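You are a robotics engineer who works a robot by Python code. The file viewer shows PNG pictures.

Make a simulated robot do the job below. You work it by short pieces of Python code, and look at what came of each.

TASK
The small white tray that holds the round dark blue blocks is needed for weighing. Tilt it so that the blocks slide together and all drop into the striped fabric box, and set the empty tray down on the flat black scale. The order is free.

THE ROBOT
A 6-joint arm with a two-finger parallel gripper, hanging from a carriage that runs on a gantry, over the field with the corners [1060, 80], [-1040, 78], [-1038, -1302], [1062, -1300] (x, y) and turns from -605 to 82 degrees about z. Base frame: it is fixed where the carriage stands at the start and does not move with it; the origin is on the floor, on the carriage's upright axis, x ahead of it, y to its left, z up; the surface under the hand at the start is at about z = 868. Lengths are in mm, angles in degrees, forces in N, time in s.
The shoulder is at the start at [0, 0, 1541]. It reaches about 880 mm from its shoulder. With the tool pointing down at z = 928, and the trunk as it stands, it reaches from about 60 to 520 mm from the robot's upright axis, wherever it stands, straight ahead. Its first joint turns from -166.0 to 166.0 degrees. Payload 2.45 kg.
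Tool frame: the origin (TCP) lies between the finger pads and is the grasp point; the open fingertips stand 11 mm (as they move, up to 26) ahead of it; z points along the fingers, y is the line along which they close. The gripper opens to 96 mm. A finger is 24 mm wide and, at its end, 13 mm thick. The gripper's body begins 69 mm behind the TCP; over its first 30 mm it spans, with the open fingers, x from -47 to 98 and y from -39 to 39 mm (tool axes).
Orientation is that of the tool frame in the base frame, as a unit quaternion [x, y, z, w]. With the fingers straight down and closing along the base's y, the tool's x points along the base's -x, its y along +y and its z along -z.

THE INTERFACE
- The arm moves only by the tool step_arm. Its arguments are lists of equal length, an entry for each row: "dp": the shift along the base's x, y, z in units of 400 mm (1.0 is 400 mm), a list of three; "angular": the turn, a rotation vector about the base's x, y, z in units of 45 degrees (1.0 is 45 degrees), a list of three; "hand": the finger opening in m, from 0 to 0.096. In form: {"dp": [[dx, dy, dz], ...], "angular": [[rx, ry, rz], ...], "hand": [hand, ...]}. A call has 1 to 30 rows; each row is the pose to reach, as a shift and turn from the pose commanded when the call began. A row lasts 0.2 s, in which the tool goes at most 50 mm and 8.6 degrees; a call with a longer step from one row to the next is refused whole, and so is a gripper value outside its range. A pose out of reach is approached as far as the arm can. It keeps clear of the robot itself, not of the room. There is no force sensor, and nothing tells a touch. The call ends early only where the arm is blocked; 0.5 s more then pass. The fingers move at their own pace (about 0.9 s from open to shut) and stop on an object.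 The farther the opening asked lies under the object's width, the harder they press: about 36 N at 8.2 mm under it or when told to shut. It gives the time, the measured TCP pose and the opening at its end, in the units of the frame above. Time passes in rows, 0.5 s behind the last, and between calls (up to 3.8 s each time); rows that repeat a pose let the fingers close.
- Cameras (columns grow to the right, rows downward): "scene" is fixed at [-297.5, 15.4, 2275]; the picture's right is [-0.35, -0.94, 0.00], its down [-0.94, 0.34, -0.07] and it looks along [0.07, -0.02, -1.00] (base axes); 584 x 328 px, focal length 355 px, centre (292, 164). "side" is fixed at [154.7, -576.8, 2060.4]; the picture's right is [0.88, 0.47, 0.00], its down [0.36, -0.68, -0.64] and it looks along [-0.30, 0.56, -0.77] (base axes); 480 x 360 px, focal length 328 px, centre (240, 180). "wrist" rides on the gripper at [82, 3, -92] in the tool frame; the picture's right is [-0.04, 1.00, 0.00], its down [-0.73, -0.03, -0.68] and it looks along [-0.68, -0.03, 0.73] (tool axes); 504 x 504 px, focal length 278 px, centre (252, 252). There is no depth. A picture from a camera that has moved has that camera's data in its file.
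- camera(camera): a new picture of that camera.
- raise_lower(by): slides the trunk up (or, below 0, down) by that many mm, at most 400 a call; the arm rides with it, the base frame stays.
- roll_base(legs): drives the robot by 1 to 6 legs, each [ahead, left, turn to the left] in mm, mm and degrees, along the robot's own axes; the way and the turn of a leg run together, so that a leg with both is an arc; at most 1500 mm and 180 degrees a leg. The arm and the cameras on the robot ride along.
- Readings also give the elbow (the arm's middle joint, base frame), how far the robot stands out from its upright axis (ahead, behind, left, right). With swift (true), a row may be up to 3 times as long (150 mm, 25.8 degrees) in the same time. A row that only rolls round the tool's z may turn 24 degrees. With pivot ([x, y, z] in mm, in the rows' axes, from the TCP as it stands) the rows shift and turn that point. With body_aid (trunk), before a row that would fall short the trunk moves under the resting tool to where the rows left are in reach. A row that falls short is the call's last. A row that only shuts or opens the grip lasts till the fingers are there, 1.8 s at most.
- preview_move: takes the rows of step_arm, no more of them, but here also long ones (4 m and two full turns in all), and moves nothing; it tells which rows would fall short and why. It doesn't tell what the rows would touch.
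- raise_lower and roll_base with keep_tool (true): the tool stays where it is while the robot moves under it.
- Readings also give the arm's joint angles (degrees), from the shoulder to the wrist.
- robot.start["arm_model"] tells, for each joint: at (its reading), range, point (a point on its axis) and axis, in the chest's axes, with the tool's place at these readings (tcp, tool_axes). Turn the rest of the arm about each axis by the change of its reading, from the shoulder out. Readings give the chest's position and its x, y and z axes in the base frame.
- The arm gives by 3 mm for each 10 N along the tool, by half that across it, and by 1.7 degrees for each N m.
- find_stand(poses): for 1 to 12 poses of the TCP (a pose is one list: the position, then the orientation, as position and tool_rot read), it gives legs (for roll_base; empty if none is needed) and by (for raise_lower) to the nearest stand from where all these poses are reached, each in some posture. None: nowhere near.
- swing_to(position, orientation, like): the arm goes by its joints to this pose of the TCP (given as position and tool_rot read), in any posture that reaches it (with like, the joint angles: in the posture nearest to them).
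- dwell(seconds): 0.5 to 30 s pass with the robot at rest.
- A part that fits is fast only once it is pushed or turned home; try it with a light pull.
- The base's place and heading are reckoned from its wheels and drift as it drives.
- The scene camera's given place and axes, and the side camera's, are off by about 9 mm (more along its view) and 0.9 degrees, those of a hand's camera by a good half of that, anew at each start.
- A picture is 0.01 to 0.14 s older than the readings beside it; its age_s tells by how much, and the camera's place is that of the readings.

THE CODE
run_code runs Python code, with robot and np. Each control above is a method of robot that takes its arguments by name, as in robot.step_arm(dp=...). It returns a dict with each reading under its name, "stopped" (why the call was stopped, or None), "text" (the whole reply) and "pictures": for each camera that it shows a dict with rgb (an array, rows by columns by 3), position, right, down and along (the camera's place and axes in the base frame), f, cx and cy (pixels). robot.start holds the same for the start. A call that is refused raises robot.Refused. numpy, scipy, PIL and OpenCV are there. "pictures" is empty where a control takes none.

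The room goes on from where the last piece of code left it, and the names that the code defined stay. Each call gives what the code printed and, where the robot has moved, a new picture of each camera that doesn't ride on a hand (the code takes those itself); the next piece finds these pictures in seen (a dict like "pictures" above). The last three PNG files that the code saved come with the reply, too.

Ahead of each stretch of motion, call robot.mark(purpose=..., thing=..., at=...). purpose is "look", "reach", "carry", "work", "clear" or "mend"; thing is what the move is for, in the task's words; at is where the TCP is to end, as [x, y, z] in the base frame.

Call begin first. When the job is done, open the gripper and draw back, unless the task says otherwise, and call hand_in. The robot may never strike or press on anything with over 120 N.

Request:
begin()

```text
The code runs in /workdir/runs/start0.
time: 0.0
position: [-263.5, 373.2, 1000.5]
tool_rot: [0.0, 1.0, -0.001, 0.0]
width: 96.0
joint angles: [-125.3, 19.3, 0.0, 78.0, 0.0, -97.3, 125.3]
elbow: [-87.4, 123.4, 1219.0]
trunk travel left (down, up): [-575.0, 27.0]
robot x, y, heading: [-5.6, 2.3, 0.1]
stands out: [288.0, 373.0, 443.0, 120.0]
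chest position: [0.0, -0.3, 1540.4]
chest axes: [[1.0, 0.0, 0.0], [0.0, 1.0, 0.0], [0.0, 0.0, 1.0]]
at 0 s; pictures: scene, side
```

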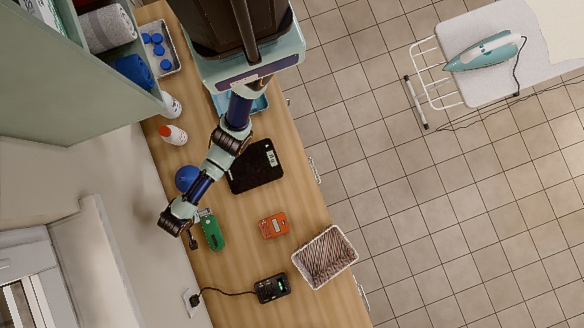

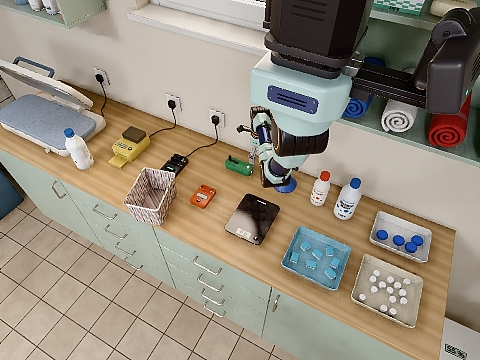

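```python
from PIL import Image
import cv2, json
print({k:v for k,v in robot.start.items() if k not in('pictures','text')})
P=robot.start['pictures']
def sv(p,name,s=3,crop=None):
    im=p['rgb'] if isinstance(p,dict) else p
    if crop: im=im[crop[1]:crop[3],crop[0]:crop[2]]
    Image.fromarray(im).resize((int(im.shape[1]*s),int(im.shape[0]*s)),Image.LANCZOS).save(name)
for k,p in P.items(): print(k,{a:b for a,b in p.items() if a!='rgb'})
w=robot.camera(camera='wrist')
print(w['text'])
W0=w['pictures']['wrist']
sv(P['scene'],'scene.png',3);sv(P['side'],'side.png',3);sv(W0,'wrist.png',2)
```

```text
{'stopped': None, 'time': 0.0, 'position': [-263.5, 373.2, 1000.5], 'tool_rot': [0.0, 1.0, -0.001, 0.0], 'width': 96.0, 'joint angles': [-125.3, 19.3, 0.0, 78.0, 0.0, -97.3, 125.3], 'elbow': [-87.4, 123.4, 1219.0], 'trunk travel left (down, up)': [-575.0, 27.0], 'robot x, y, heading': [-5.6, 2.3, 0.1], 'stands out': [288.0, 373.0, 443.0, 120.0], 'chest position': [0.0, -0.3, 1540.4], 'chest axes': [[1.0, 0.0, 0.0], [0.0, 1.0, 0.0], [0.0, 0.0, 1.0]], 'arm_model': {'at': [-125.31, 19.32, 0.0, 77.98, 0.0, -97.3, 125.31], 'range': [[-164.0, 164.0], [-66.0, 124.0], [0.0, 0.0], [2.0, 147.0], [-164.0, 164.0], [-115.0, 55.0], [-172.0, 172.0]], 'point': [[0.0, 0.0, 100.9], [0.0, 0.0, 0.0], [-20.3, 28.7, -100.2], [-87.6, 123.6, -322.0], [-146.0, 206.2, -345.8], [-264.5, 373.5, -319.5], [-264.5, 373.5, -389.5]], 'axis': [[0.0, 0.0, -1.0], [0.816, 0.578, 0.0], [0.0, 0.0, 0.0], [0.816, 0.578, 0.0], [-0.5733, 0.8094, 0.1271], [0.816, 0.578, 0.0], [0.0001, 0.0, -1.0]], 'slides': [False, False, False, False, False, False, False], 'tcp': [-264.5, 373.5, -541.1], 'tool_axes': [[-1.0, -0.0001, -0.0001], [-0.0001, 1.0, 0.0], [0.0001, 0.0, -1.0]]}}
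scene {'position': array([-297.5,   15.4, 2275. ]), 'right': array([-0.3459, -0.9383,  0.    ]), 'down': array([-0.936 ,  0.345 , -0.0699]), 'along': array([ 0.0656, -0.0242, -0.9976]), 'f': 354.7, 'cx': 292.0, 'cy': 164.0, 'age_s': 0.082}
wrist {'position': array([-346.2,  377.2, 1091.2]), 'right': array([ 4.150e-02,  9.991e-01, -8.000e-04]), 'down': array([ 0.734 , -0.0299,  0.6785]), 'along': array([ 0.6779, -0.0287, -0.7346]), 'f': 278.5, 'cx': 252.0, 'cy': 252.0, 'age_s': 0.023}
side {'position': array([ 154.7, -576.8, 2060.4]), 'right': array([0.883 , 0.4693, 0.    ]), 'down': array([ 0.3615, -0.6803, -0.6376]), 'along': array([-0.2992,  0.563 , -0.7704]), 'f': 327.7, 'cx': 240.0, 'cy': 180.0, 'age_s': 0.038}
taken
at 0 s; pictures: scene.png, side.png, wrist.png
```

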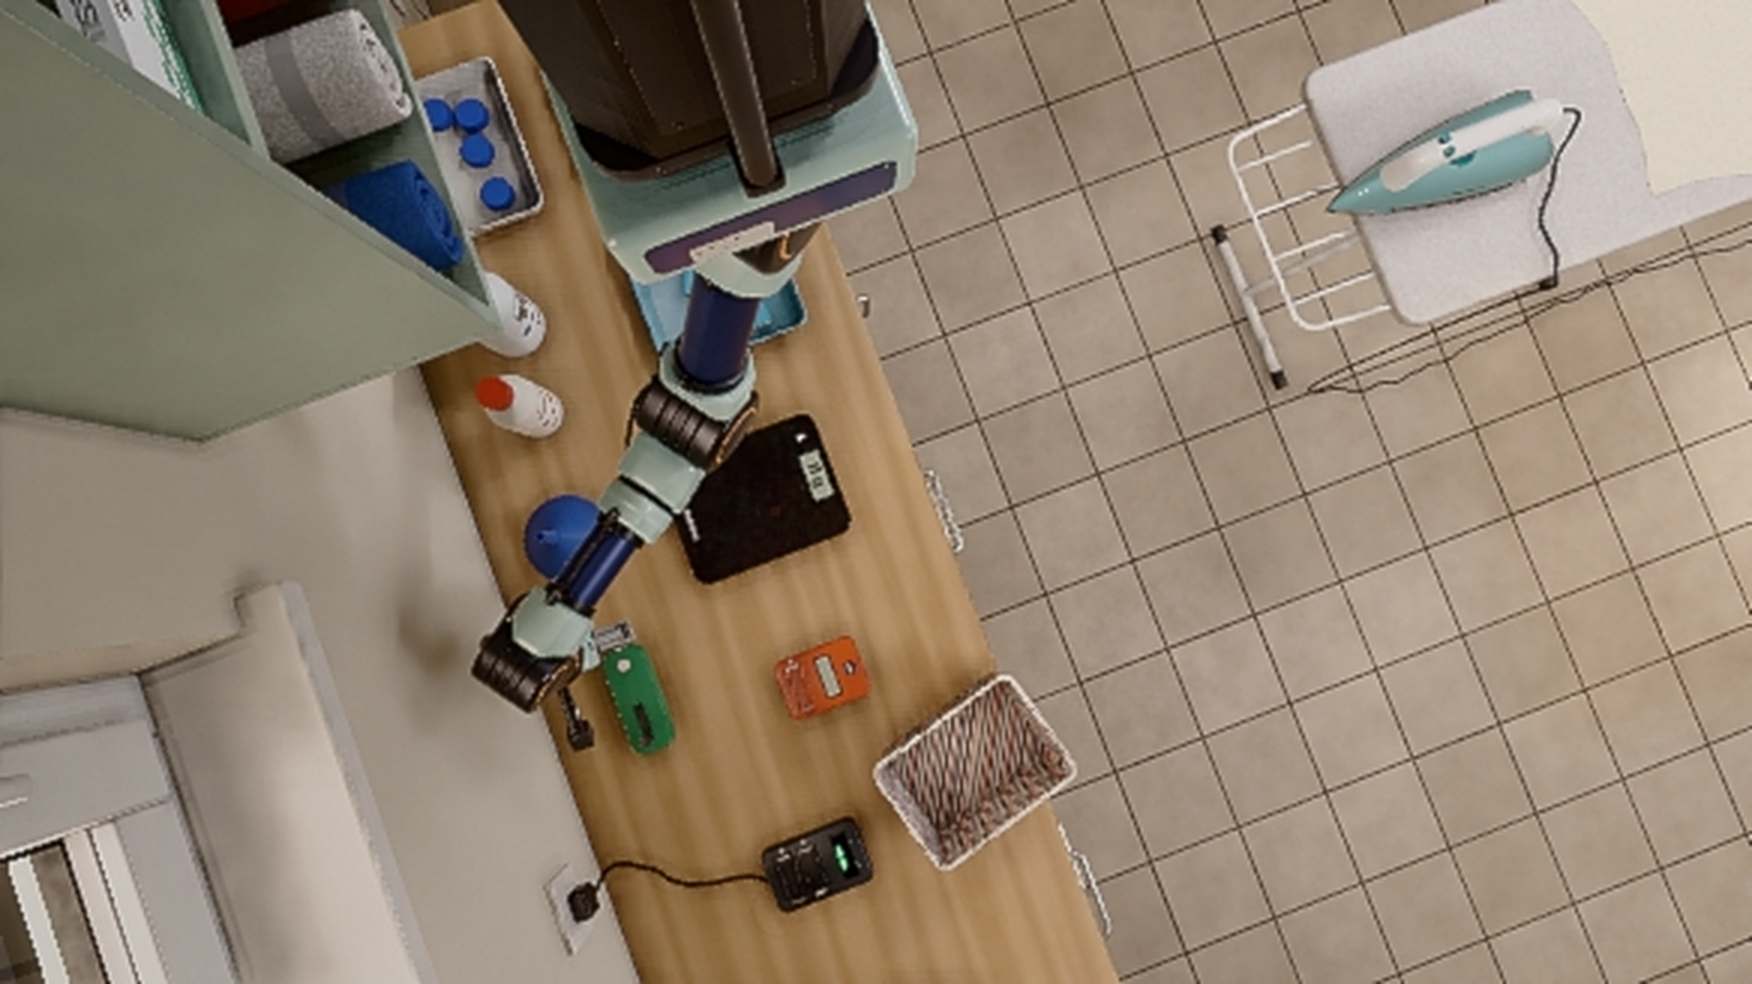

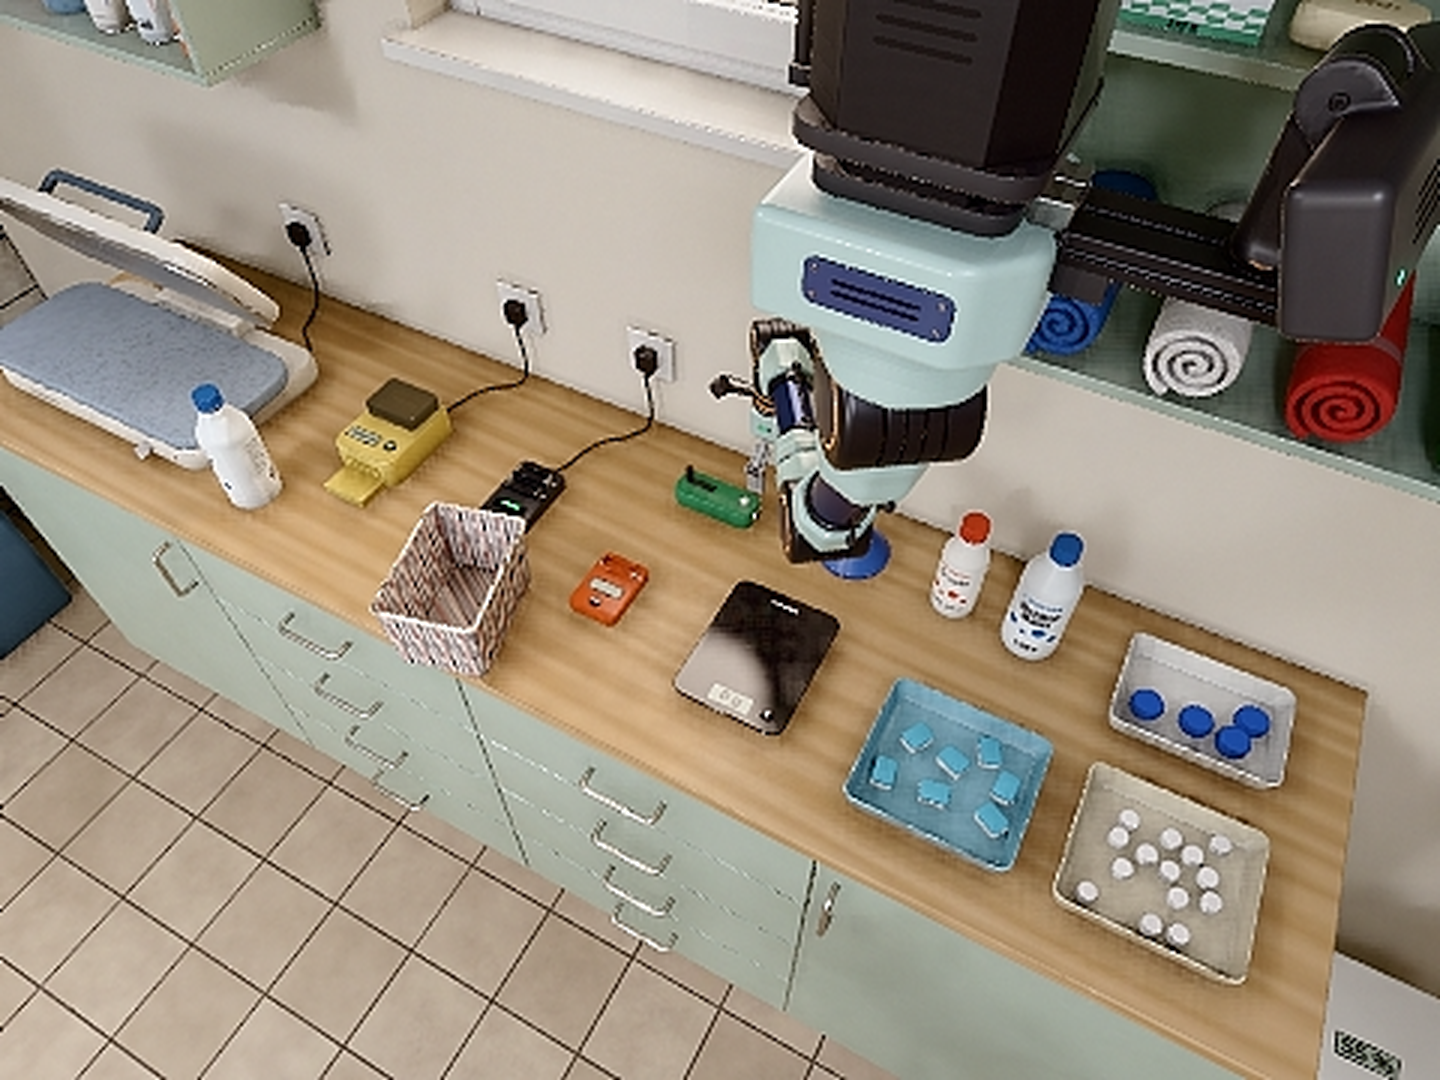

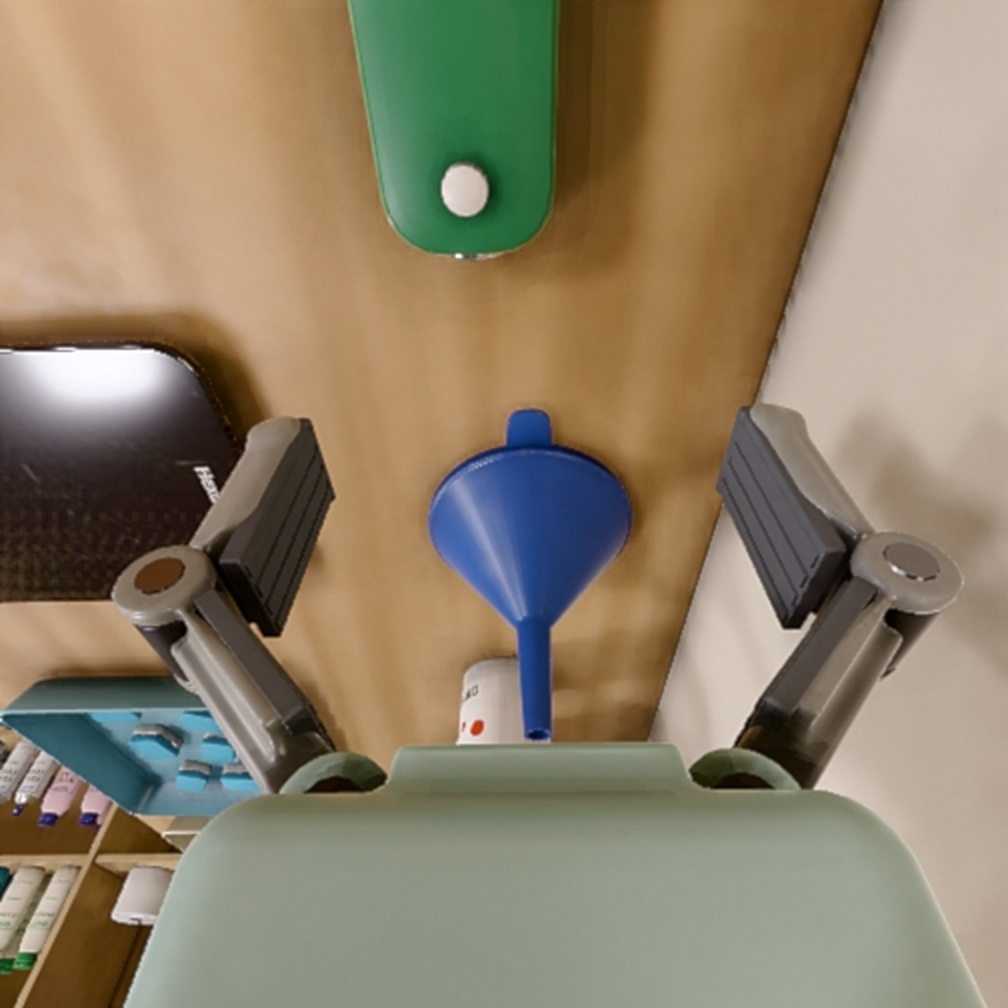

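```python
def ray(p,u,v):
    d=p['along']+p['right']*(u-p['cx'])/p['f']+p['down']*(v-p['cy'])/p['f']
    return np.array(p['position'],float),d/np.linalg.norm(d)
def onz(p,u,v,z):
    o,d=ray(p,u,v); return o+d*(z-o[2])/d[2]
def proj(p,X):
    r=np.array(X,float)-p['position']; z=r@p['along']
    return np.array([p['cx']+p['f']*(r@p['right'])/z,p['cy']+p['f']*(r@p['down'])/z]).T
def tri(*obs):
    A=np.zeros((3,3));b=np.zeros(3);rs=[]
    for p,u,v in obs:
        o,d=ray(p,u,v);M=np.eye(3)-np.outer(d,d);A+=M;b+=M@o;rs.append((o,M))
    X=np.linalg.solve(A,b)
    return X.round(1),[round(float(np.linalg.norm(M@(X-o))),1) for o,M in rs]
from PIL import ImageDraw
def zoom(p,name,crop,s=8,grid=10,pts=None):
    im=p['rgb'][crop[1]:crop[3],crop[0]:crop[2]]
    I=Image.fromarray(im).resize((im.shape[1]*s,im.shape[0]*s),Image.BICUBIC)
    d=ImageDraw.Draw(I)
    for u in range((crop[0]//grid+1)*grid,crop[2],grid):
        x=(u-crop[0])*s; d.line([(x,0),(x,8)],fill=(255,0,0)); d.text((x+2,8),str(u),fill=(255,0,0))
    for v in range((crop[1]//grid+1)*grid,crop[3],grid):
        y=(v-crop[1])*s; d.line([(0,y),(8,y)],fill=(255,0,0)); d.text((10,y-5),str(v),fill=(255,0,0))
    if pts is not None:
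        for X in pts:
            u,v=proj(p,X); x=(u-crop[0])*s;y=(v-crop[1])*s
            d.ellipse([x-3,y-3,x+3,y+3],outline=(255,0,255))
    I.save(name)
S0=P['scene'];D0=P['side']
zoom(S0,'a.png',(120,0,220,130),9)
zoom(D0,'b.png',(350,190,470,340),8)
zoom(D0,'c.png',(110,150,290,255),8)
```

```text
at 0 s; pictures: a.png, b.png, c.png
```

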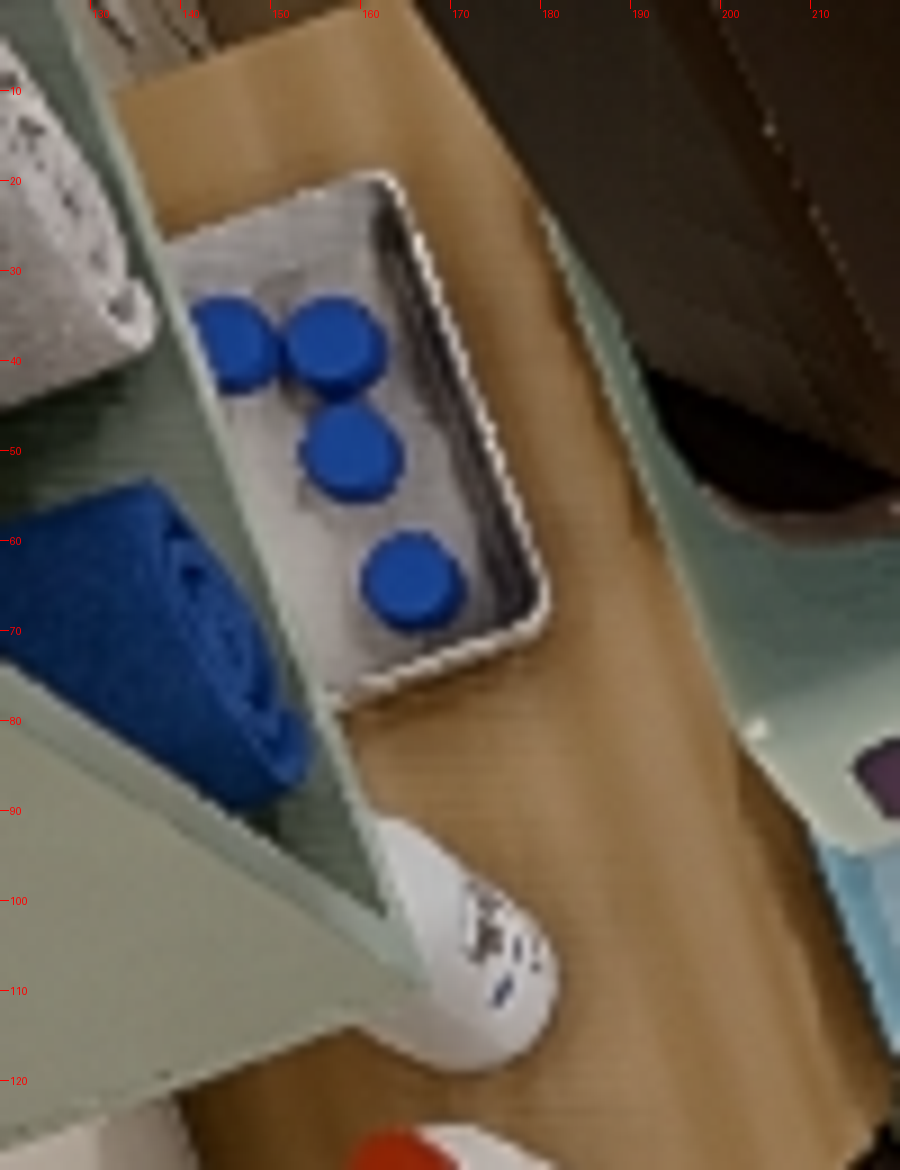

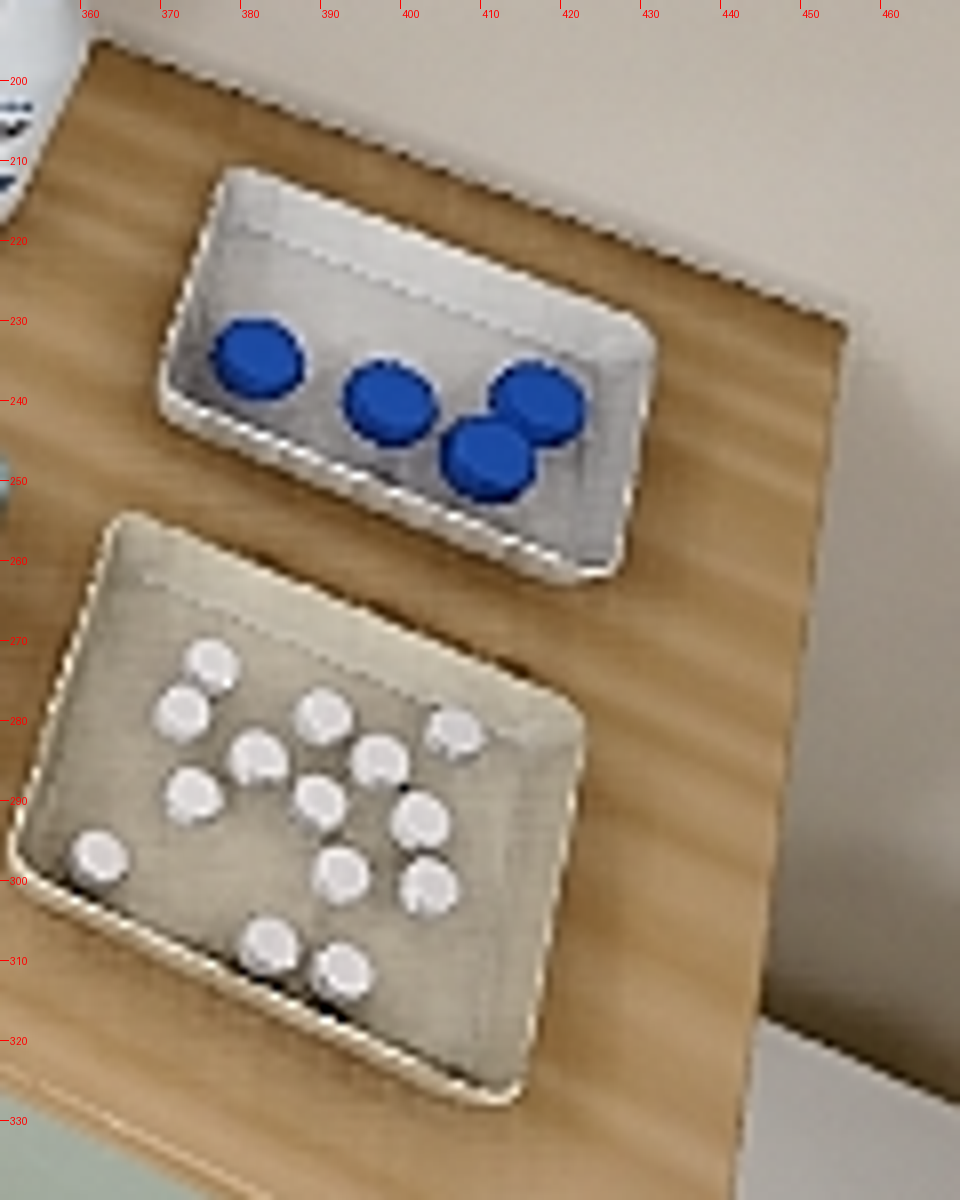

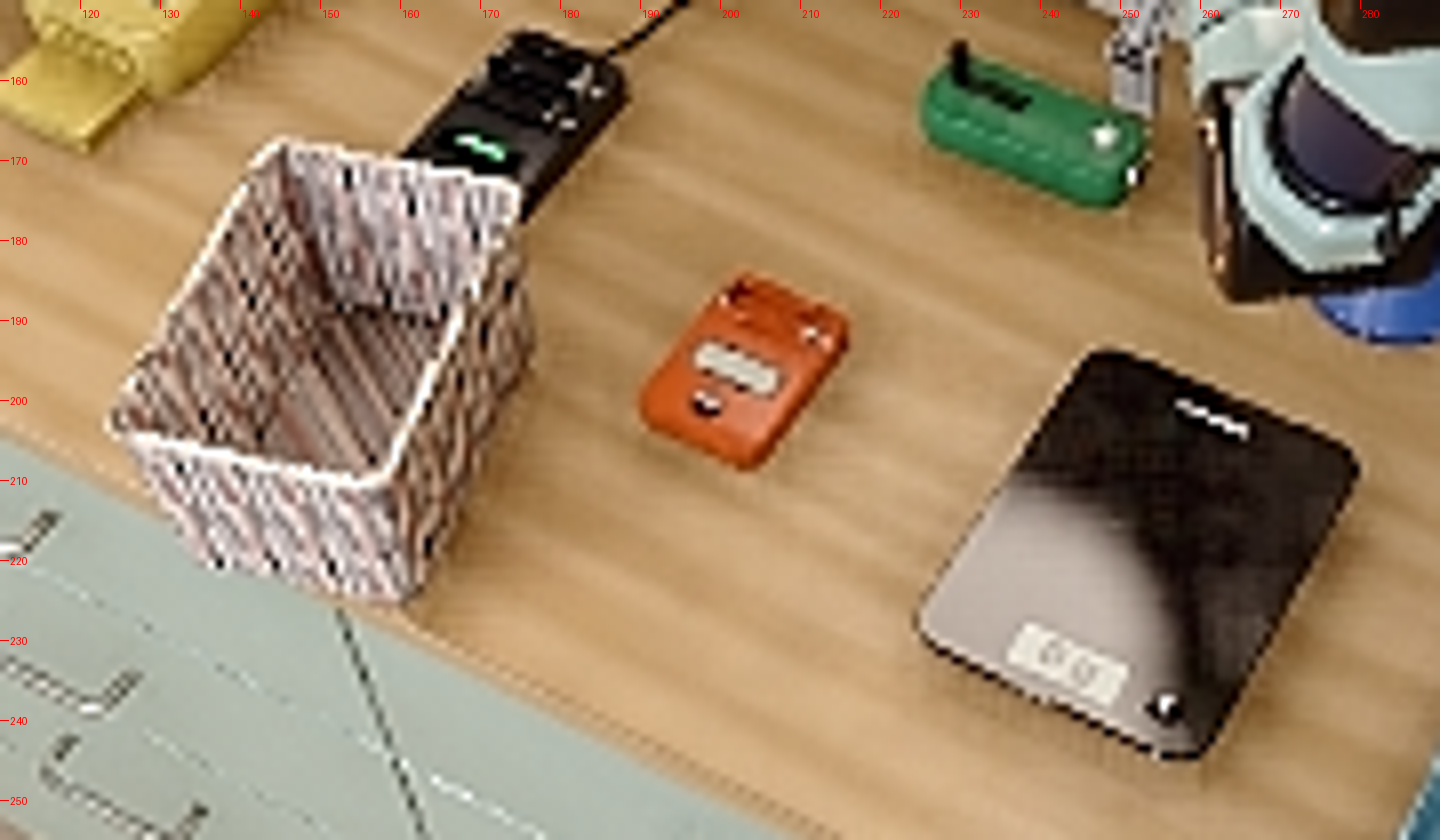

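```python
zoom(S0,'a.png',(190,120,380,300),7)
zoom(D0,'b.png',(290,80,480,240),7)
zoom(S0,'c.png',(0,0,240,220),5,grid=20)
```

```text
at 0 s; pictures: a.png, b.png, c.png
```

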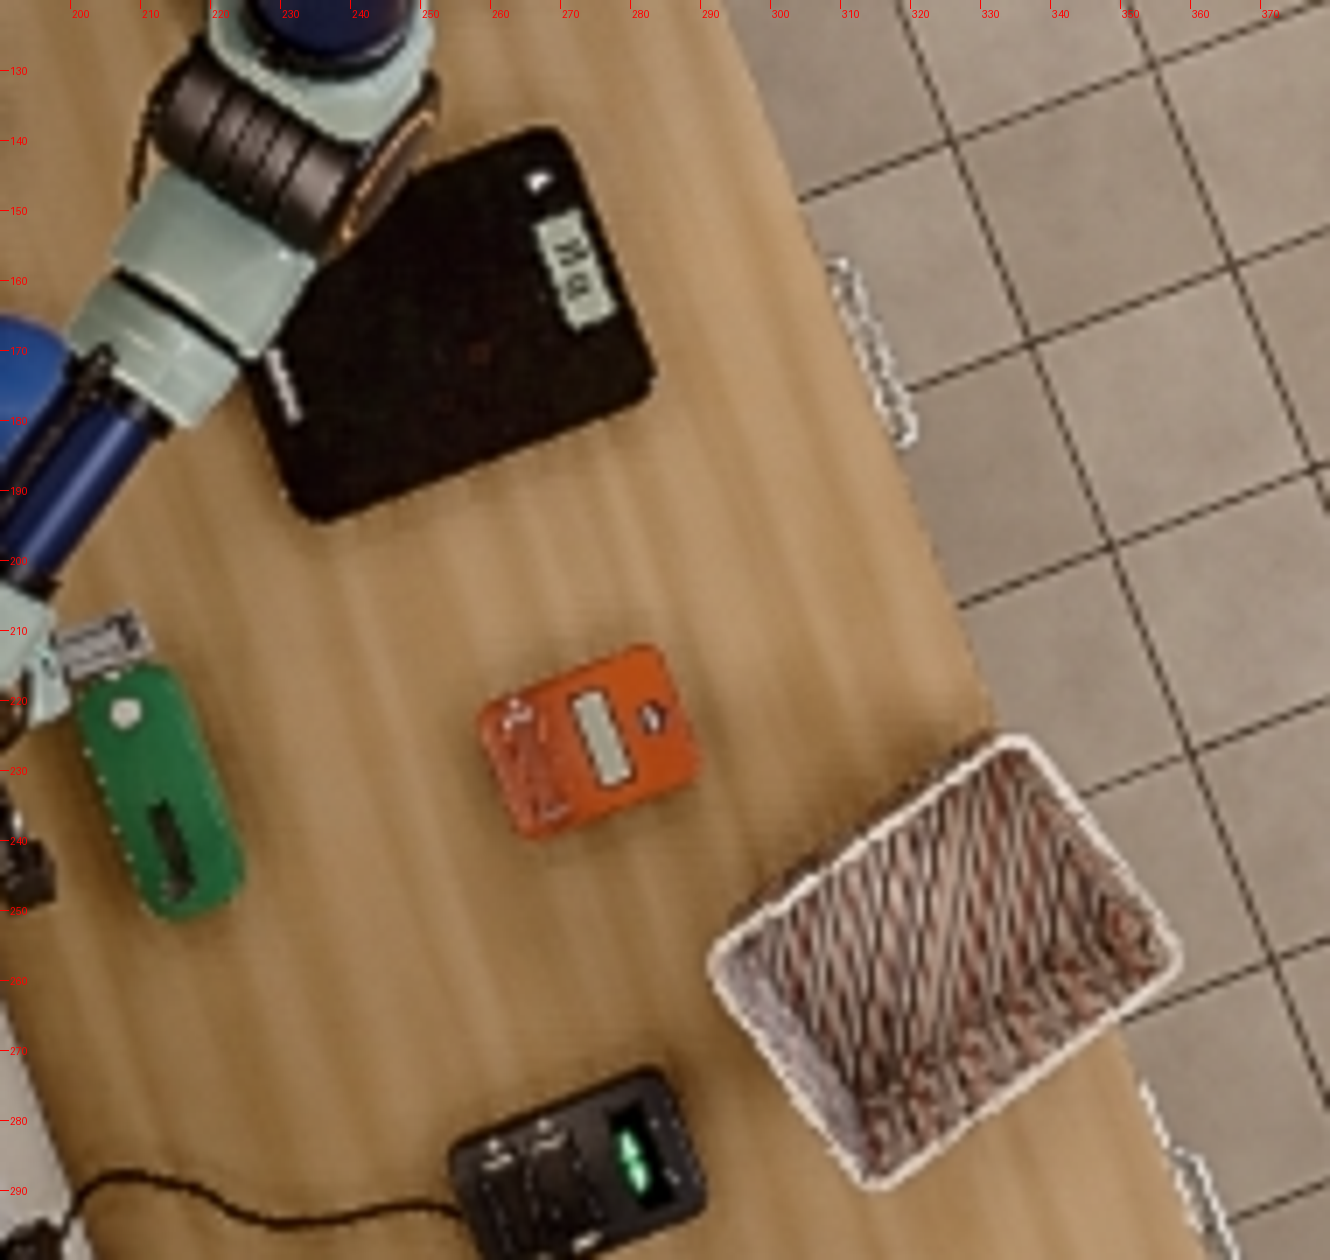

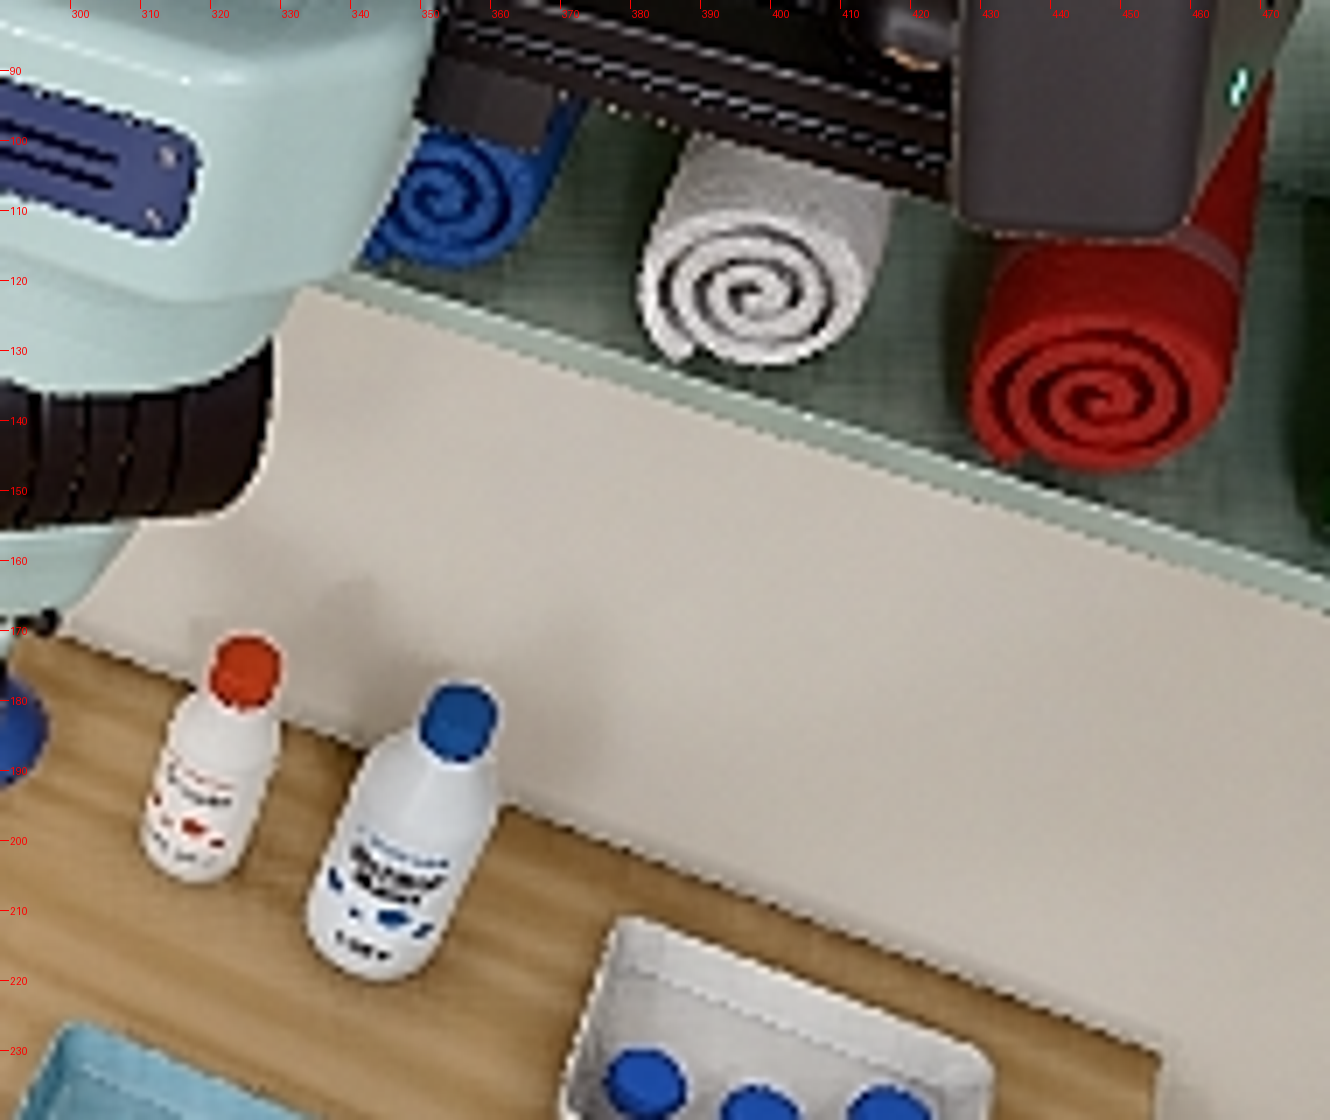

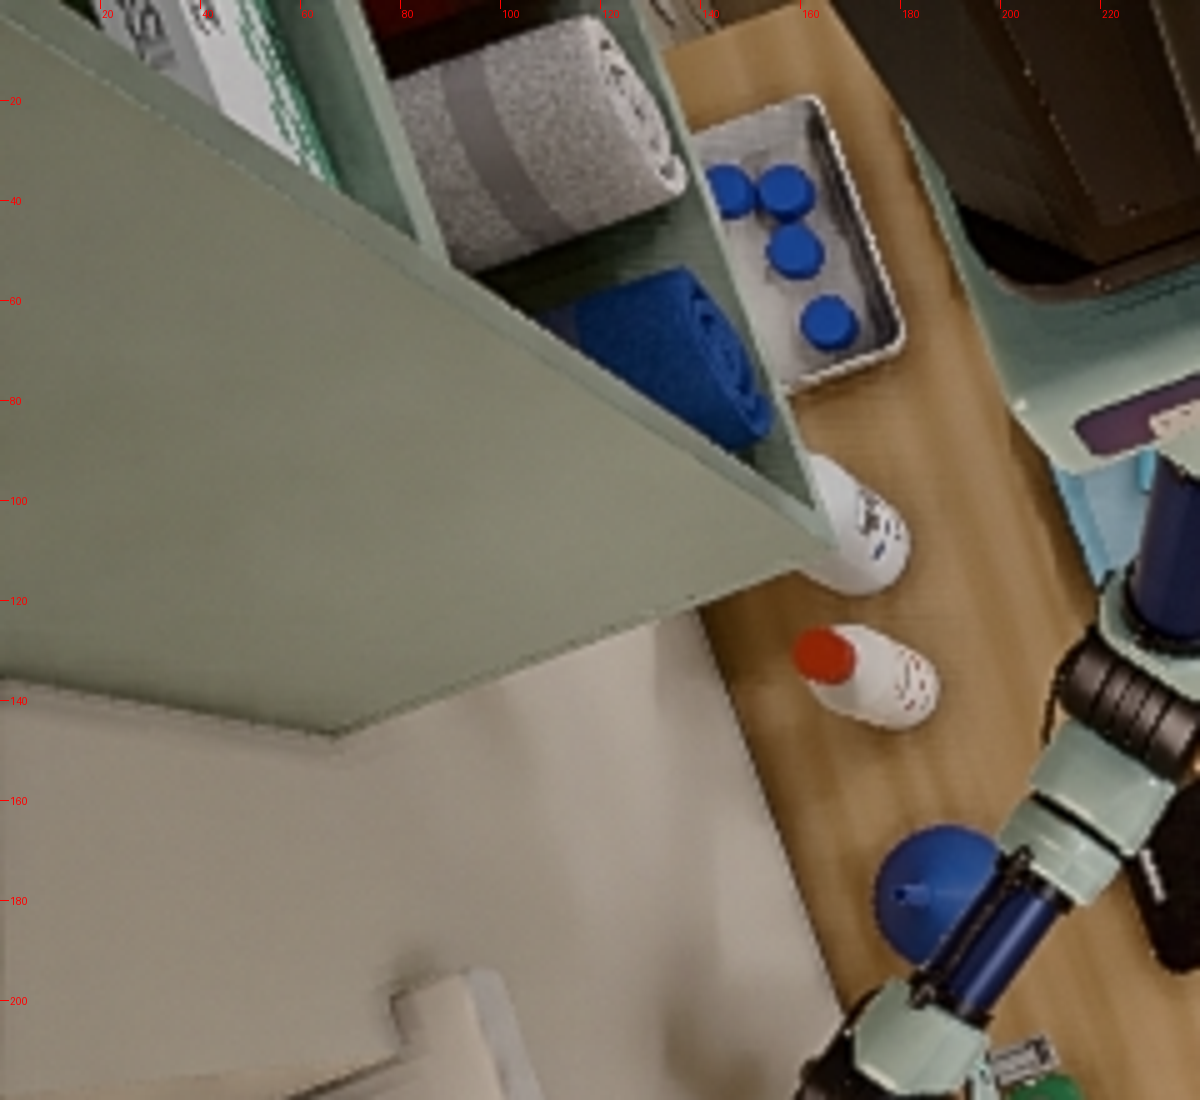

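```python
def s1(x,y): return (S0,120+x/9,y/9)
def d1(x,y): return (D0,350+x/8,190+y/8)
def d2(x,y): return (D0,110+x/8,150+y/8)
def s2(x,y): return (S0,190+x/7,120+y/7)
def d3(x,y): return (D0,290+x/7,80+y/7)
def s3(x,y): return (S0,x/5,y/5)
pairs={'blk1':(s1(411,578),d1(258,355)),'blk2':(s1(350,448),d1(390,399)),'blk3':(s1(331,342),d1(488,454)),
'trayFL':(s1(543,620),d1(163,402)),'trayFR':(s1(388,177),d1(615,572)),
'box1':(s2(1020,738),d2(382,482)),'box2':(s2(1180,960),d2(110,428)),'box3':(s2(872,1187),d2(280,145)),'box4':(s2(712,962),d2(520,187)),
'scalebtn':(s2(540,181),d2(1166,707)),'scaledisp':(s2(576,270),d2(1068,665)),'logo':(s2(284,386),d2(1212,419)),
'scFR':(s2(556,130),d2(1195,755)),'scFL':(s2(653,390),d2(918,630)),'scBL':(s2(310,518),d2(1100,350)),
'orangebtn':(s2(653,718),d2(707,402)),'greenbtn':(s2(125,712),d2(1105,135)),'redcap':(s3(820,654),d3(247,660)),
'whitetowel':(s3(635,110),d3(750,295)),'bluetowel':(s3(720,355),d3(440,195))}
for k,v in pairs.items(): print(k,tri(*v))
print('green wrist',tri((W0,465/2,189/2),d2(1105,135)),tri((W0,465/2,189/2),s2(125,712)))
for z in (868,):
  print('wall edge side',onz(*d1(95,42),z),onz(*d1(845,325),z),onz(*d1(735,1190),z))
  print('wall edge scene',onz(*s3(700,610),z),onz(*s3(840,1010),z))
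  print('wall edge wrist',onz(W0,885/2,0,z),onz(W0,650/2,740/2,z))
  print('front',onz(*s2(725,0),z),onz(*s2(1200,1250),z),onz(*d2(0,440),z),onz(*d2(790,840),z))
for z in (1250,1300,1350,1400): print(z,onz(*s3(833,545),z),onz(*s3(650,50),z),onz(*s3(335,735),z),onz(*d3(310,295),z),onz(*d3(1329,615),z))
```

```text
blk1 (array([354.7, 322.4, 858.3]), [2.8, 2.8])
blk2 (array([421.4, 328.9, 857.8]), [3.2, 3.2])
blk3 (array([472.4, 321.5, 855.6]), [3.3, 3.3])
trayFL (array([317.7, 273.5, 854.6]), [2.3, 2.3])
trayFR (array([532. , 271.1, 869.7]), [0.1, 0.1])
box1 (array([-473.2,  -85.5,  993.8]), [1.1, 1.1])
box2 (array([-606.7, -123.6,  998.8]), [1.7, 1.7])
box3 (array([-655.4,   64.5,  997.5]), [2.1, 2.1])
box4 (array([-523.3,  101.4,  996.5]), [1.9, 1.9])
scalebtn (array([-103.6,   48.7,  870.6]), [0.8, 0.8])
scaledisp (array([-158.8,   46.6,  871.8]), [1.2, 1.2])
logo (array([-162.4,  225.2,  868. ]), [0.2, 0.2])
scFR (array([-78.8,  30.5, 870.8]), [0.3, 0.3])
scFL (array([-238. ,   28.9,  870.9]), [1.5, 1.5])
scBL (array([-238.1,  235.5,  873. ]), [0.3, 0.3])
orangebtn (array([-408.5,   91.9,  887.2]), [0.5, 0.5])
greenbtn (array([-302.9,  364.3,  894.7]), [1.2, 1.2])
redcap (array([  52. ,  370. , 1029.1]), [0.1, 0.1])
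whitetowel (array([ 208.1,  246. , 1462.9]), [1.9, 1.9])
bluetowel (array([  82. ,  246. , 1465.3]), [3.0, 3.0])
green wrist (array([-301. ,  363.1,  897.2]), [0.1, 0.1]) (array([-302.9,  362.7,  901.1]), [1.1, 1.1])
wall edge side [223.28623962 475.2180367  868.        ] [618.06898642 475.35031728 868.        ] [6.18593321e+02 5.12886770e-01 8.68000000e+02]
wall edge scene [164.22727935 494.73213465 868.        ] [-176.76441116  492.45308589  868.        ]
wall edge wrist [-339.22996967  489.99414693  868.        ] [152.64662073 487.22769336 868.        ]
front [-41.15302182 -85.83399273 868.        ] [-788.27106759  -90.34686703  868.        ] [-750.707798   -103.75586887  868.        ] [-236.55501404 -105.02232833  868.        ]
1250 [  48.43092763  279.27305273 1250.        ] [ 370.07482975  285.15346892 1250.        ] [  42.58073687  587.01356242 1250.        ] [  20.45844168  431.08972881 1250.        ] [ 516.84124102  434.2912113  1250.        ]
1300 [  31.55624824  266.4011965  1300.        ] [ 337.51020391  271.99476312 1300.        ] [  25.99143264  559.12997401 1300.        ] [  28.74086754  368.90502195 1300.        ] [ 494.49787718  371.90897961 1300.        ]
1350 [  14.68156884  253.52934027 1350.        ] [ 304.94557807  258.83605731 1350.        ] [   9.4021284  531.2463856 1350.       ] [  37.0232934   306.72031509 1350.        ] [ 472.15451335  309.52674791 1350.        ]
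1400 [  -2.19311056  240.65748404 1400.        ] [ 272.38095223  245.67735151 1400.        ] [  -7.18717584  503.36279719 1400.        ] [  45.30571925  244.53560823 1400.        ] [ 449.81114951  247.14451622 1400.        ]
at 0 s; pictures: none, as the robot has not moved
```

```python
from scipy.spatial.transform import Rotation as Rot, Slerp
from scipy.optimize import least_squares
AM=robot.start['arm_model']
q0=np.array(AM['at']);pts=np.array(AM['point']);axs=np.array(AM['axis']);rng=np.array(AM['range'])
R0=np.array(AM['tool_axes']).T;t0=np.array(AM['tcp'])
ACT=[0,1,3,4,5,6]
def fk(q,chest=(0,0,1540.4),yaw=0):
    R=np.eye(3);t=np.zeros(3);J=[]
    for i in range(7):
        J.append(R@pts[i]+t)
        if i==2: continue
        Ri=Rot.from_rotvec(axs[i]/np.linalg.norm(axs[i])*np.radians(q[i]-q0[i])).as_matrix()
        t=R@(pts[i]-Ri@pts[i])+t;R=R@Ri
    Y=Rot.from_euler('z',yaw,degrees=True).as_matrix()
    return Y@(R@t0+t)+chest,Y@R@R0,np.array(J)@Y.T+chest
def ik(p,R,qi,chest=(0,0,1540.4),yaw=0):
    def f(x):
        q=np.zeros(7);q[ACT]=x
        pp,RR,_=fk(q,chest,yaw)
        return np.r_[pp-p,Rot.from_matrix(RR@R.T).as_rotvec()*300]
    r=least_squares(f,np.clip(np.array(qi)[ACT],rng[ACT,0]+.01,rng[ACT,1]-.01),bounds=(rng[ACT,0],rng[ACT,1]))
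    q=np.zeros(7);q[ACT]=r.x
    return q,np.linalg.norm(r.fun)
Rx=lambda a:Rot.from_euler('x',a,degrees=True).as_matrix()
Ry=lambda a:Rot.from_euler('y',a,degrees=True).as_matrix()
Rz=lambda a:Rot.from_euler('z',a,degrees=True).as_matrix()
RD=np.diag([-1.,1,-1])
# joint calibration
def adj(p,x):
    R=Rot.from_rotvec(np.radians(x[:3])).as_matrix()
    o=dict(p);o['position']=p['position']+x[3:6]
    for k in('right','down','along'):o[k]=R@p[k]
    return o
def w0(x,y): return (W0,x/2,y/2)
good=['blk1','blk2','blk3','box1','box2','box3','box4','scalebtn','scaledisp','logo','scFR','scFL','scBL','orangebtn','redcap']
obsP=[list(pairs[k]) for k in good]+[list(pairs['greenbtn'])+[w0(465,189)]]
wallobs=[d1(95,42),d1(845,325),d3(60,632),s3(700,610),s3(840,1010),s2(0,1000),s2(90,1250),w0(885,0),w0(650,740)]
frontobs=[s2(725,0),s2(1200,1250),s2(990,710),d2(0,440),d2(790,840),d1(0,1080)]
rightobs=[d1(845,325),d1(735,1190),s1(115,92),s1(370,0)]
def cams(x): return {id(S0):adj(S0,x[0:6]),id(D0):adj(D0,x[6:12]),id(W0):adj(W0,x[12:18])}
def res(x):
    C=cams(x);r=[]
    for ob in obsP:
        A=np.zeros((3,3));b=np.zeros(3)
        for p,u,v in ob:
            o,d=ray(C[id(p)],u,v);M=(np.eye(3)-np.outer(d,d))*(25 if p is W0 else 1);A+=M;b+=M@o
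        X=np.linalg.solve(A,b)
        for p,u,v in ob: r+=list((proj(C[id(p)],X)-(u,v))/0.5)
    for p,u,v in wallobs:
        X=onz(C[id(p)],u,v,x[21]);r.append((X[1]-x[18]-x[22]*X[0])/2.5)
    for p,u,v in frontobs:
        X=onz(C[id(p)],u,v,x[21]);r.append((X[1]-x[19]-x[22]*X[0])/5)
    for p,u,v in rightobs:
        X=onz(C[id(p)],u,v,x[21]);r.append((X[0]-x[20]+x[22]*X[1])/3)
    r+=list(x[0:3]/.6)+list(x[3:6]/7)+list(x[6:9]/.6)+list(x[9:12]/7)+list(x[12:15]/.35)+list(x[15:18]/3.5)+[(x[21]-868)/2,x[22]/.01]
    return np.array(r)
x=np.zeros(23);x[18:22]=[488,-95,620,868]
r=least_squares(res,x);print(r.x.round(2),r.cost)
C=cams(r.x);S=C[id(S0)];D=C[id(D0)]
for k,v in pairs.items(): print(k,tri(*[(C[id(p)],u,w) for p,u,w in v]))
for z in (895,905):
  print(z,[onz(D,*d1(*a)[1:],z).round() for a in[(160,402),(228,162),(660,332),(618,580)]])
```

```text
[-9.0000e-02  2.3000e-01 -4.9000e-01  4.3000e+00  2.3800e+00  1.4300e+00
  2.3000e-01 -1.2000e-01  1.6000e-01 -4.9900e+00  2.9100e+00  1.3700e+00
  1.0000e-02 -1.1000e-01  1.8000e-01  1.7000e-01 -1.3200e+00  1.9200e+00
  4.9058e+02 -9.0840e+01  6.1526e+02  8.6715e+02  0.0000e+00] 10.076193209312303
blk1 (array([344.2, 311.7, 886.5]), [0.6, 0.6])
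blk2 (array([409.1, 317.3, 887.1]), [0.8, 0.8])
blk3 (array([458.7, 309.6, 885.7]), [0.7, 0.7])
trayFL (array([308.1, 264.4, 881.6]), [0.2, 0.2])
trayFR (array([516.6, 259.7, 900.1]), [2.7, 2.7])
box1 (array([-474. ,  -83.1, 1001.8]), [1.3, 1.3])
box2 (array([-608.2, -120.2, 1004. ]), [1.6, 1.6])
box3 (array([-655.6,   67.1, 1004.2]), [1.1, 1.1])
box4 (array([-522.9,  102.7, 1006.1]), [1.1, 1.1])
scalebtn (array([-105.9,   47.6,  887.5]), [0.5, 0.5])
scaledisp (array([-160.6,   45.9,  887.7]), [0.1, 0.1])
logo (array([-163.5,  221.7,  886.6]), [0.2, 0.2])
scFR (array([-81.5,  29.5, 887.8]), [1.2, 1.2])
scFL (array([-239.1,   29. ,  885.3]), [0.5, 0.5])
scBL (array([-238.3,  232.5,  890.5]), [0.3, 0.3])
orangebtn (array([-408.4,   92.4,  899.4]), [0.5, 0.5])
greenbtn (array([-301.8,  359.7,  912.9]), [0.4, 0.4])
redcap (array([  48.1,  361.3, 1050.6]), [0.0, 0.0])
whitetowel (array([ 201.4,  238.4, 1477.1]), [1.6, 1.6])
bluetowel (array([  77.7,  239.5, 1478.7]), [2.1, 2.1])
895 [array([305., 254., 895.]), array([301., 418., 895.]), array([521., 416., 895.]), array([523., 262., 895.])]
905 [array([304., 247., 905.]), array([300., 409., 905.]), array([518., 408., 905.]), array([519., 255., 905.])]
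at 0 s; pictures: none, as the robot has not moved
```

```python
lean=15
Rg=Rx(lean)@RD
print(Rg[:,2])
q,e=ik(np.array([411,256,885.]),Rg,[-30,40,0,40,0,-80,30]);print(q.round(),e,fk(q)[2].round())
lip=np.array([-594,-16,1025.]);off=np.array([-108,-78,-15.])
for ch in [(-300,-330),(-400,-400),(-250,-250),(-450,-450),(-350,-300),(-200,-350)]:
    c=(ch[0],ch[1],1540.4);print(ch)
    qq=np.array([-120,20,0,78,0,-97,120.])
    for th in (0,30,60,90,115):
        Rt=Rz(15)@Ry(th);p=lip+Rt@off+[0,0,max(0,30*(1-th/90))]
        qq,e=ik(p,Rt@Rg,qq,c);print('  ',th,qq.round(),round(e,1),'elbow',fk(qq,c)[2][3].round(),'wrist',fk(qq,c)[2][5].round())
    qq,e=ik(np.array([-158,70,905.]),Rg,[-60,20,0,78,0,-97,60],c);print('  scale',qq.round(),round(e,1))
```

```text
[ 0.          0.25881905 -0.96592583]
[-26.  25.   0.  46.  15. -65.  20.] 2.8576435026155555e-13 [[   0.    0. 1641.]
 [   0.    0. 1540.]
 [  40.   19. 1444.]
 [ 164.   79. 1235.]
 [ 236.  114. 1168.]
 [ 411.  199. 1099.]
 [ 411.  217. 1031.]]
(-300, -330)
   0 [-157.    9.    0.   98.  -12.  -98.  139.] 0.0 elbow [-387. -293. 1197.] wrist [-663. -175. 1254.]
   30 [-144.   -3.    0.  116.   12.  -82.  135.] 0.0 elbow [-316. -318. 1185.] wrist [-553. -145. 1271.]
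   60 [-124.  -13.    0.  118.   50.  -68.  114.] 0.0 elbow [-275. -368. 1187.] wrist [-445. -116. 1228.]
   90 [-106.  -15.    0.  101.   91.  -74.   86.] 0.0 elbow [-284. -385. 1189.] wrist [-367.  -95. 1133.]
   115 [-100.  -10.    0.   78.  116.  -89.   73.] 0.0 elbow [-296. -353. 1185.] wrist [-341.  -88. 1039.]
  scale [-67.   6.   0.  77.   6. -69.  66.] 0.0
(-400, -400)
   0 [-139.    2.    0.  108.   -8.  -97.  123.] 0.0 elbow [-436. -369. 1188.] wrist [-663. -175. 1254.]
   30 [-121.   -5.    0.  119.   23.  -89.  115.] 0.0 elbow [-402. -397. 1185.] wrist [-553. -145. 1271.]
   60 [-99.  -8.   0. 113.  59. -88. 100.] 0.0 elbow [-398. -416. 1185.] wrist [-445. -116. 1228.]
   90 [-84.  -5.   0.  92.  90. -96.  87.] 0.0 elbow [-400. -395. 1185.] wrist [-367.  -95. 1133.]
   115 [ -79.    2.    0.   65.  110. -107.   79.] 0.0 elbow [-391. -351. 1188.] wrist [-341.  -88. 1039.]
  scale [-60.  28.   0.  44.   9. -60.  56.] 0.0
(-250, -250)
   0 [-164.   13.    0.   94.   -9.  -99.  147.] 33.6 elbow [-362. -218. 1204.] wrist [-651. -135. 1257.]
   30 [-161.   -2.    0.  115.    3.  -80.  150.] 0.0 elbow [-275. -241. 1186.] wrist [-553. -145. 1271.]
   60 [-145.  -17.    0.  121.   36.  -53.  131.] 0.0 elbow [-194. -288. 1191.] wrist [-445. -116. 1228.]
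   90 [-127.  -23.    0.  107.   94.  -53.   83.] 0.0 elbow [-187. -334. 1200.] wrist [-367.  -95. 1133.]
   115 [-119.  -19.    0.   85.  126.  -75.   62.] 0.0 elbow [-211. -319. 1193.] wrist [-341.  -88. 1039.]
  scale [-71.  -9.   0.  94.   5. -70.  70.] 0.0
(-450, -450)
   0 [-128.    2.    0.  107.   -6.  -95.  112.] 0.0 elbow [-480. -411. 1188.] wrist [-663. -175. 1254.]
   30 [-109.   -1.    0.  114.   28.  -94.  104.] 0.0 elbow [-459. -424. 1186.] wrist [-553. -145. 1271.]
   60 [-89.  -1.   0. 106.  62. -96.  95.] 0.0 elbow [-450. -419. 1186.] wrist [-445. -116. 1228.]
   90 [ -77.    4.    0.   82.   89. -103.   86.] 0.0 elbow [-436. -388. 1190.] wrist [-367.  -95. 1133.]
   115 [ -73.   14.    0.   50.  106. -113.   77.] 0.0 elbow [-415. -334. 1206.] wrist [-341.  -88. 1039.]
  scale [-58.  46.   0.  13.  11. -44.  51.] 25.8
(-350, -300)
   0 [-158.    0.    0.  109.  -12. -100.  140.] 0.0 elbow [-386. -286. 1187.] wrist [-663. -175. 1254.]
   30 [-143.  -12.    0.  125.   13.  -82.  134.] 0.0 elbow [-319. -324. 1187.] wrist [-553. -145. 1271.]
   60 [-117.  -22.    0.  124.   54.  -72.  108.] 0.0 elbow [-305. -387. 1198.] wrist [-445. -116. 1228.]
   90 [-95. -21.   0. 106.  90. -85.  85.] 0.0 elbow [-342. -394. 1197.] wrist [-367.  -95. 1133.]
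   115 [ -87.  -15.    0.   82.  112. -100.   77.] 0.0 elbow [-352. -355. 1189.] wrist [-341.  -88. 1039.]
  scale [-58.   5.   0.  78.   8. -70.  57.] 0.0
(-200, -350)
   0 [-159.   26.    0.   73.  -12.  -91.  143.] 0.0 elbow [-377. -283. 1239.] wrist [-663. -175. 1254.]
   30 [-150.   12.    0.   98.    9.  -78.  140.] 0.0 elbow [-295. -295. 1202.] wrist [-553. -145. 1271.]
   60 [-136.   -0.    0.  105.   43.  -59.  123.] 0.0 elbow [-225. -326. 1186.] wrist [-445. -116. 1228.]
   90 [-123.   -5.    0.   93.   92.  -57.   87.] 0.0 elbow [-201. -348. 1185.] wrist [-367.  -95. 1133.]
   115 [-118.   -1.    0.   69.  125.  -74.   64.] 0.0 elbow [-214. -325. 1186.] wrist [-341.  -88. 1039.]
  scale [-83.   5.   0.  78.   2. -68.  83.] 0.0
at 0 s; pictures: none, as the robot has not moved
```

```python
cmd={'p':np.array(robot.start['position'],float),'R':RD.copy(),'w':0.096}
def rows(poses):
    dp=[((p-cmd['p'])/400).tolist() for p,R,w in poses]
    an=[(np.degrees(Rot.from_matrix(R@cmd['R'].T).as_rotvec())/45).tolist() for p,R,w in poses]
    return dict(dp=dp,angular=an,hand=[float(w) for p,R,w in poses])
def steps(poses):
    pp=[(cmd['p'],cmd['R'],0)]+list(poses)
    return max(np.linalg.norm(a[0]-b[0]) for a,b in zip(pp,pp[1:])),max(np.degrees(Rot.from_matrix(a[1]@b[1].T).magnitude()) for a,b in zip(pp,pp[1:]))
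def go(poses,**kw):
    global last
    last=robot.step_arm(**rows(poses),**kw)
    cmd['p'],cmd['R'],cmd['w']=np.array(poses[-1][0],float),poses[-1][1],poses[-1][2]
    Rm=Rot.from_quat(last['tool_rot']).as_matrix()
    print('stopped',last['stopped'],'pos',last['position'],'err',(np.array(last['position'])-cmd['p']).round(1),'rot err',np.degrees(Rot.from_matrix(Rm@cmd['R'].T).as_rotvec()).round(2),'w',last['width'],'q',last['joint angles'],'chest',last['chest position'])
    return last
def ease(n,a=0.25):
    t=np.linspace(0,1,2001);v=np.minimum(1,np.minimum(t,1-t)/a);v=np.sin(v*np.pi/2);s=np.cumsum(v);s/=s[-1]
    return np.interp(np.arange(1,n+1)/n,t,s)
def bez(ctrl,ss):
    ctrl=np.array(ctrl,float);t=np.linspace(0,1,400)[:,None]
    c=[np.tile(k,(400,1)) for k in ctrl]
    while len(c)>1:c=[a*(1-t)+b*t for a,b in zip(c,c[1:])]
    c=c[0];L=np.r_[0,np.cumsum(np.linalg.norm(np.diff(c,axis=0),axis=1))];L/=max(L[-1],1e-9)
    return np.array([np.interp(ss,L,c[:,i]) for i in range(3)]).T
def slerp(A,B,s): return Rot.from_rotvec(Rot.from_matrix(B@A.T).as_rotvec()*s).as_matrix()@A
ss=ease(19,.2)
pp=bez([cmd['p'],[-140,170,1050],[130,170,1030],[365,228,990]],ss)
poses=[(p,slerp(RD,Rg,s),0.096+(0.026-0.096)*min(1,s*1.4)) for p,s in zip(pp,ss)]
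print(pp.round(),steps(poses))
pv=robot.preview_move(**rows(poses));print(pv['text'])
```

```text
[[-2.590e+02  3.660e+02  1.002e+03]
 [-2.450e+02  3.460e+02  1.007e+03]
 [-2.220e+02  3.180e+02  1.013e+03]
 [-1.920e+02  2.890e+02  1.019e+03]
 [-1.580e+02  2.640e+02  1.024e+03]
 [-1.210e+02  2.430e+02  1.027e+03]
 [-8.100e+01  2.260e+02  1.029e+03]
 [-4.000e+01  2.130e+02  1.030e+03]
 [ 1.000e+00  2.040e+02  1.029e+03]
 [ 4.400e+01  1.980e+02  1.027e+03]
 [ 8.700e+01  1.950e+02  1.025e+03]
 [ 1.290e+02  1.950e+02  1.021e+03]
 [ 1.720e+02  1.970e+02  1.017e+03]
 [ 2.140e+02  2.010e+02  1.012e+03]
 [ 2.560e+02  2.060e+02  1.007e+03]
 [ 2.980e+02  2.130e+02  1.001e+03]
 [ 3.330e+02  2.210e+02  9.950e+02]
 [ 3.570e+02  2.260e+02  9.910e+02]
 [ 3.650e+02  2.280e+02  9.900e+02]] (np.float64(42.85967657706239), np.float64(0.9237417868102759))
every row is in reach
at 0 s; pictures: scene, side
```

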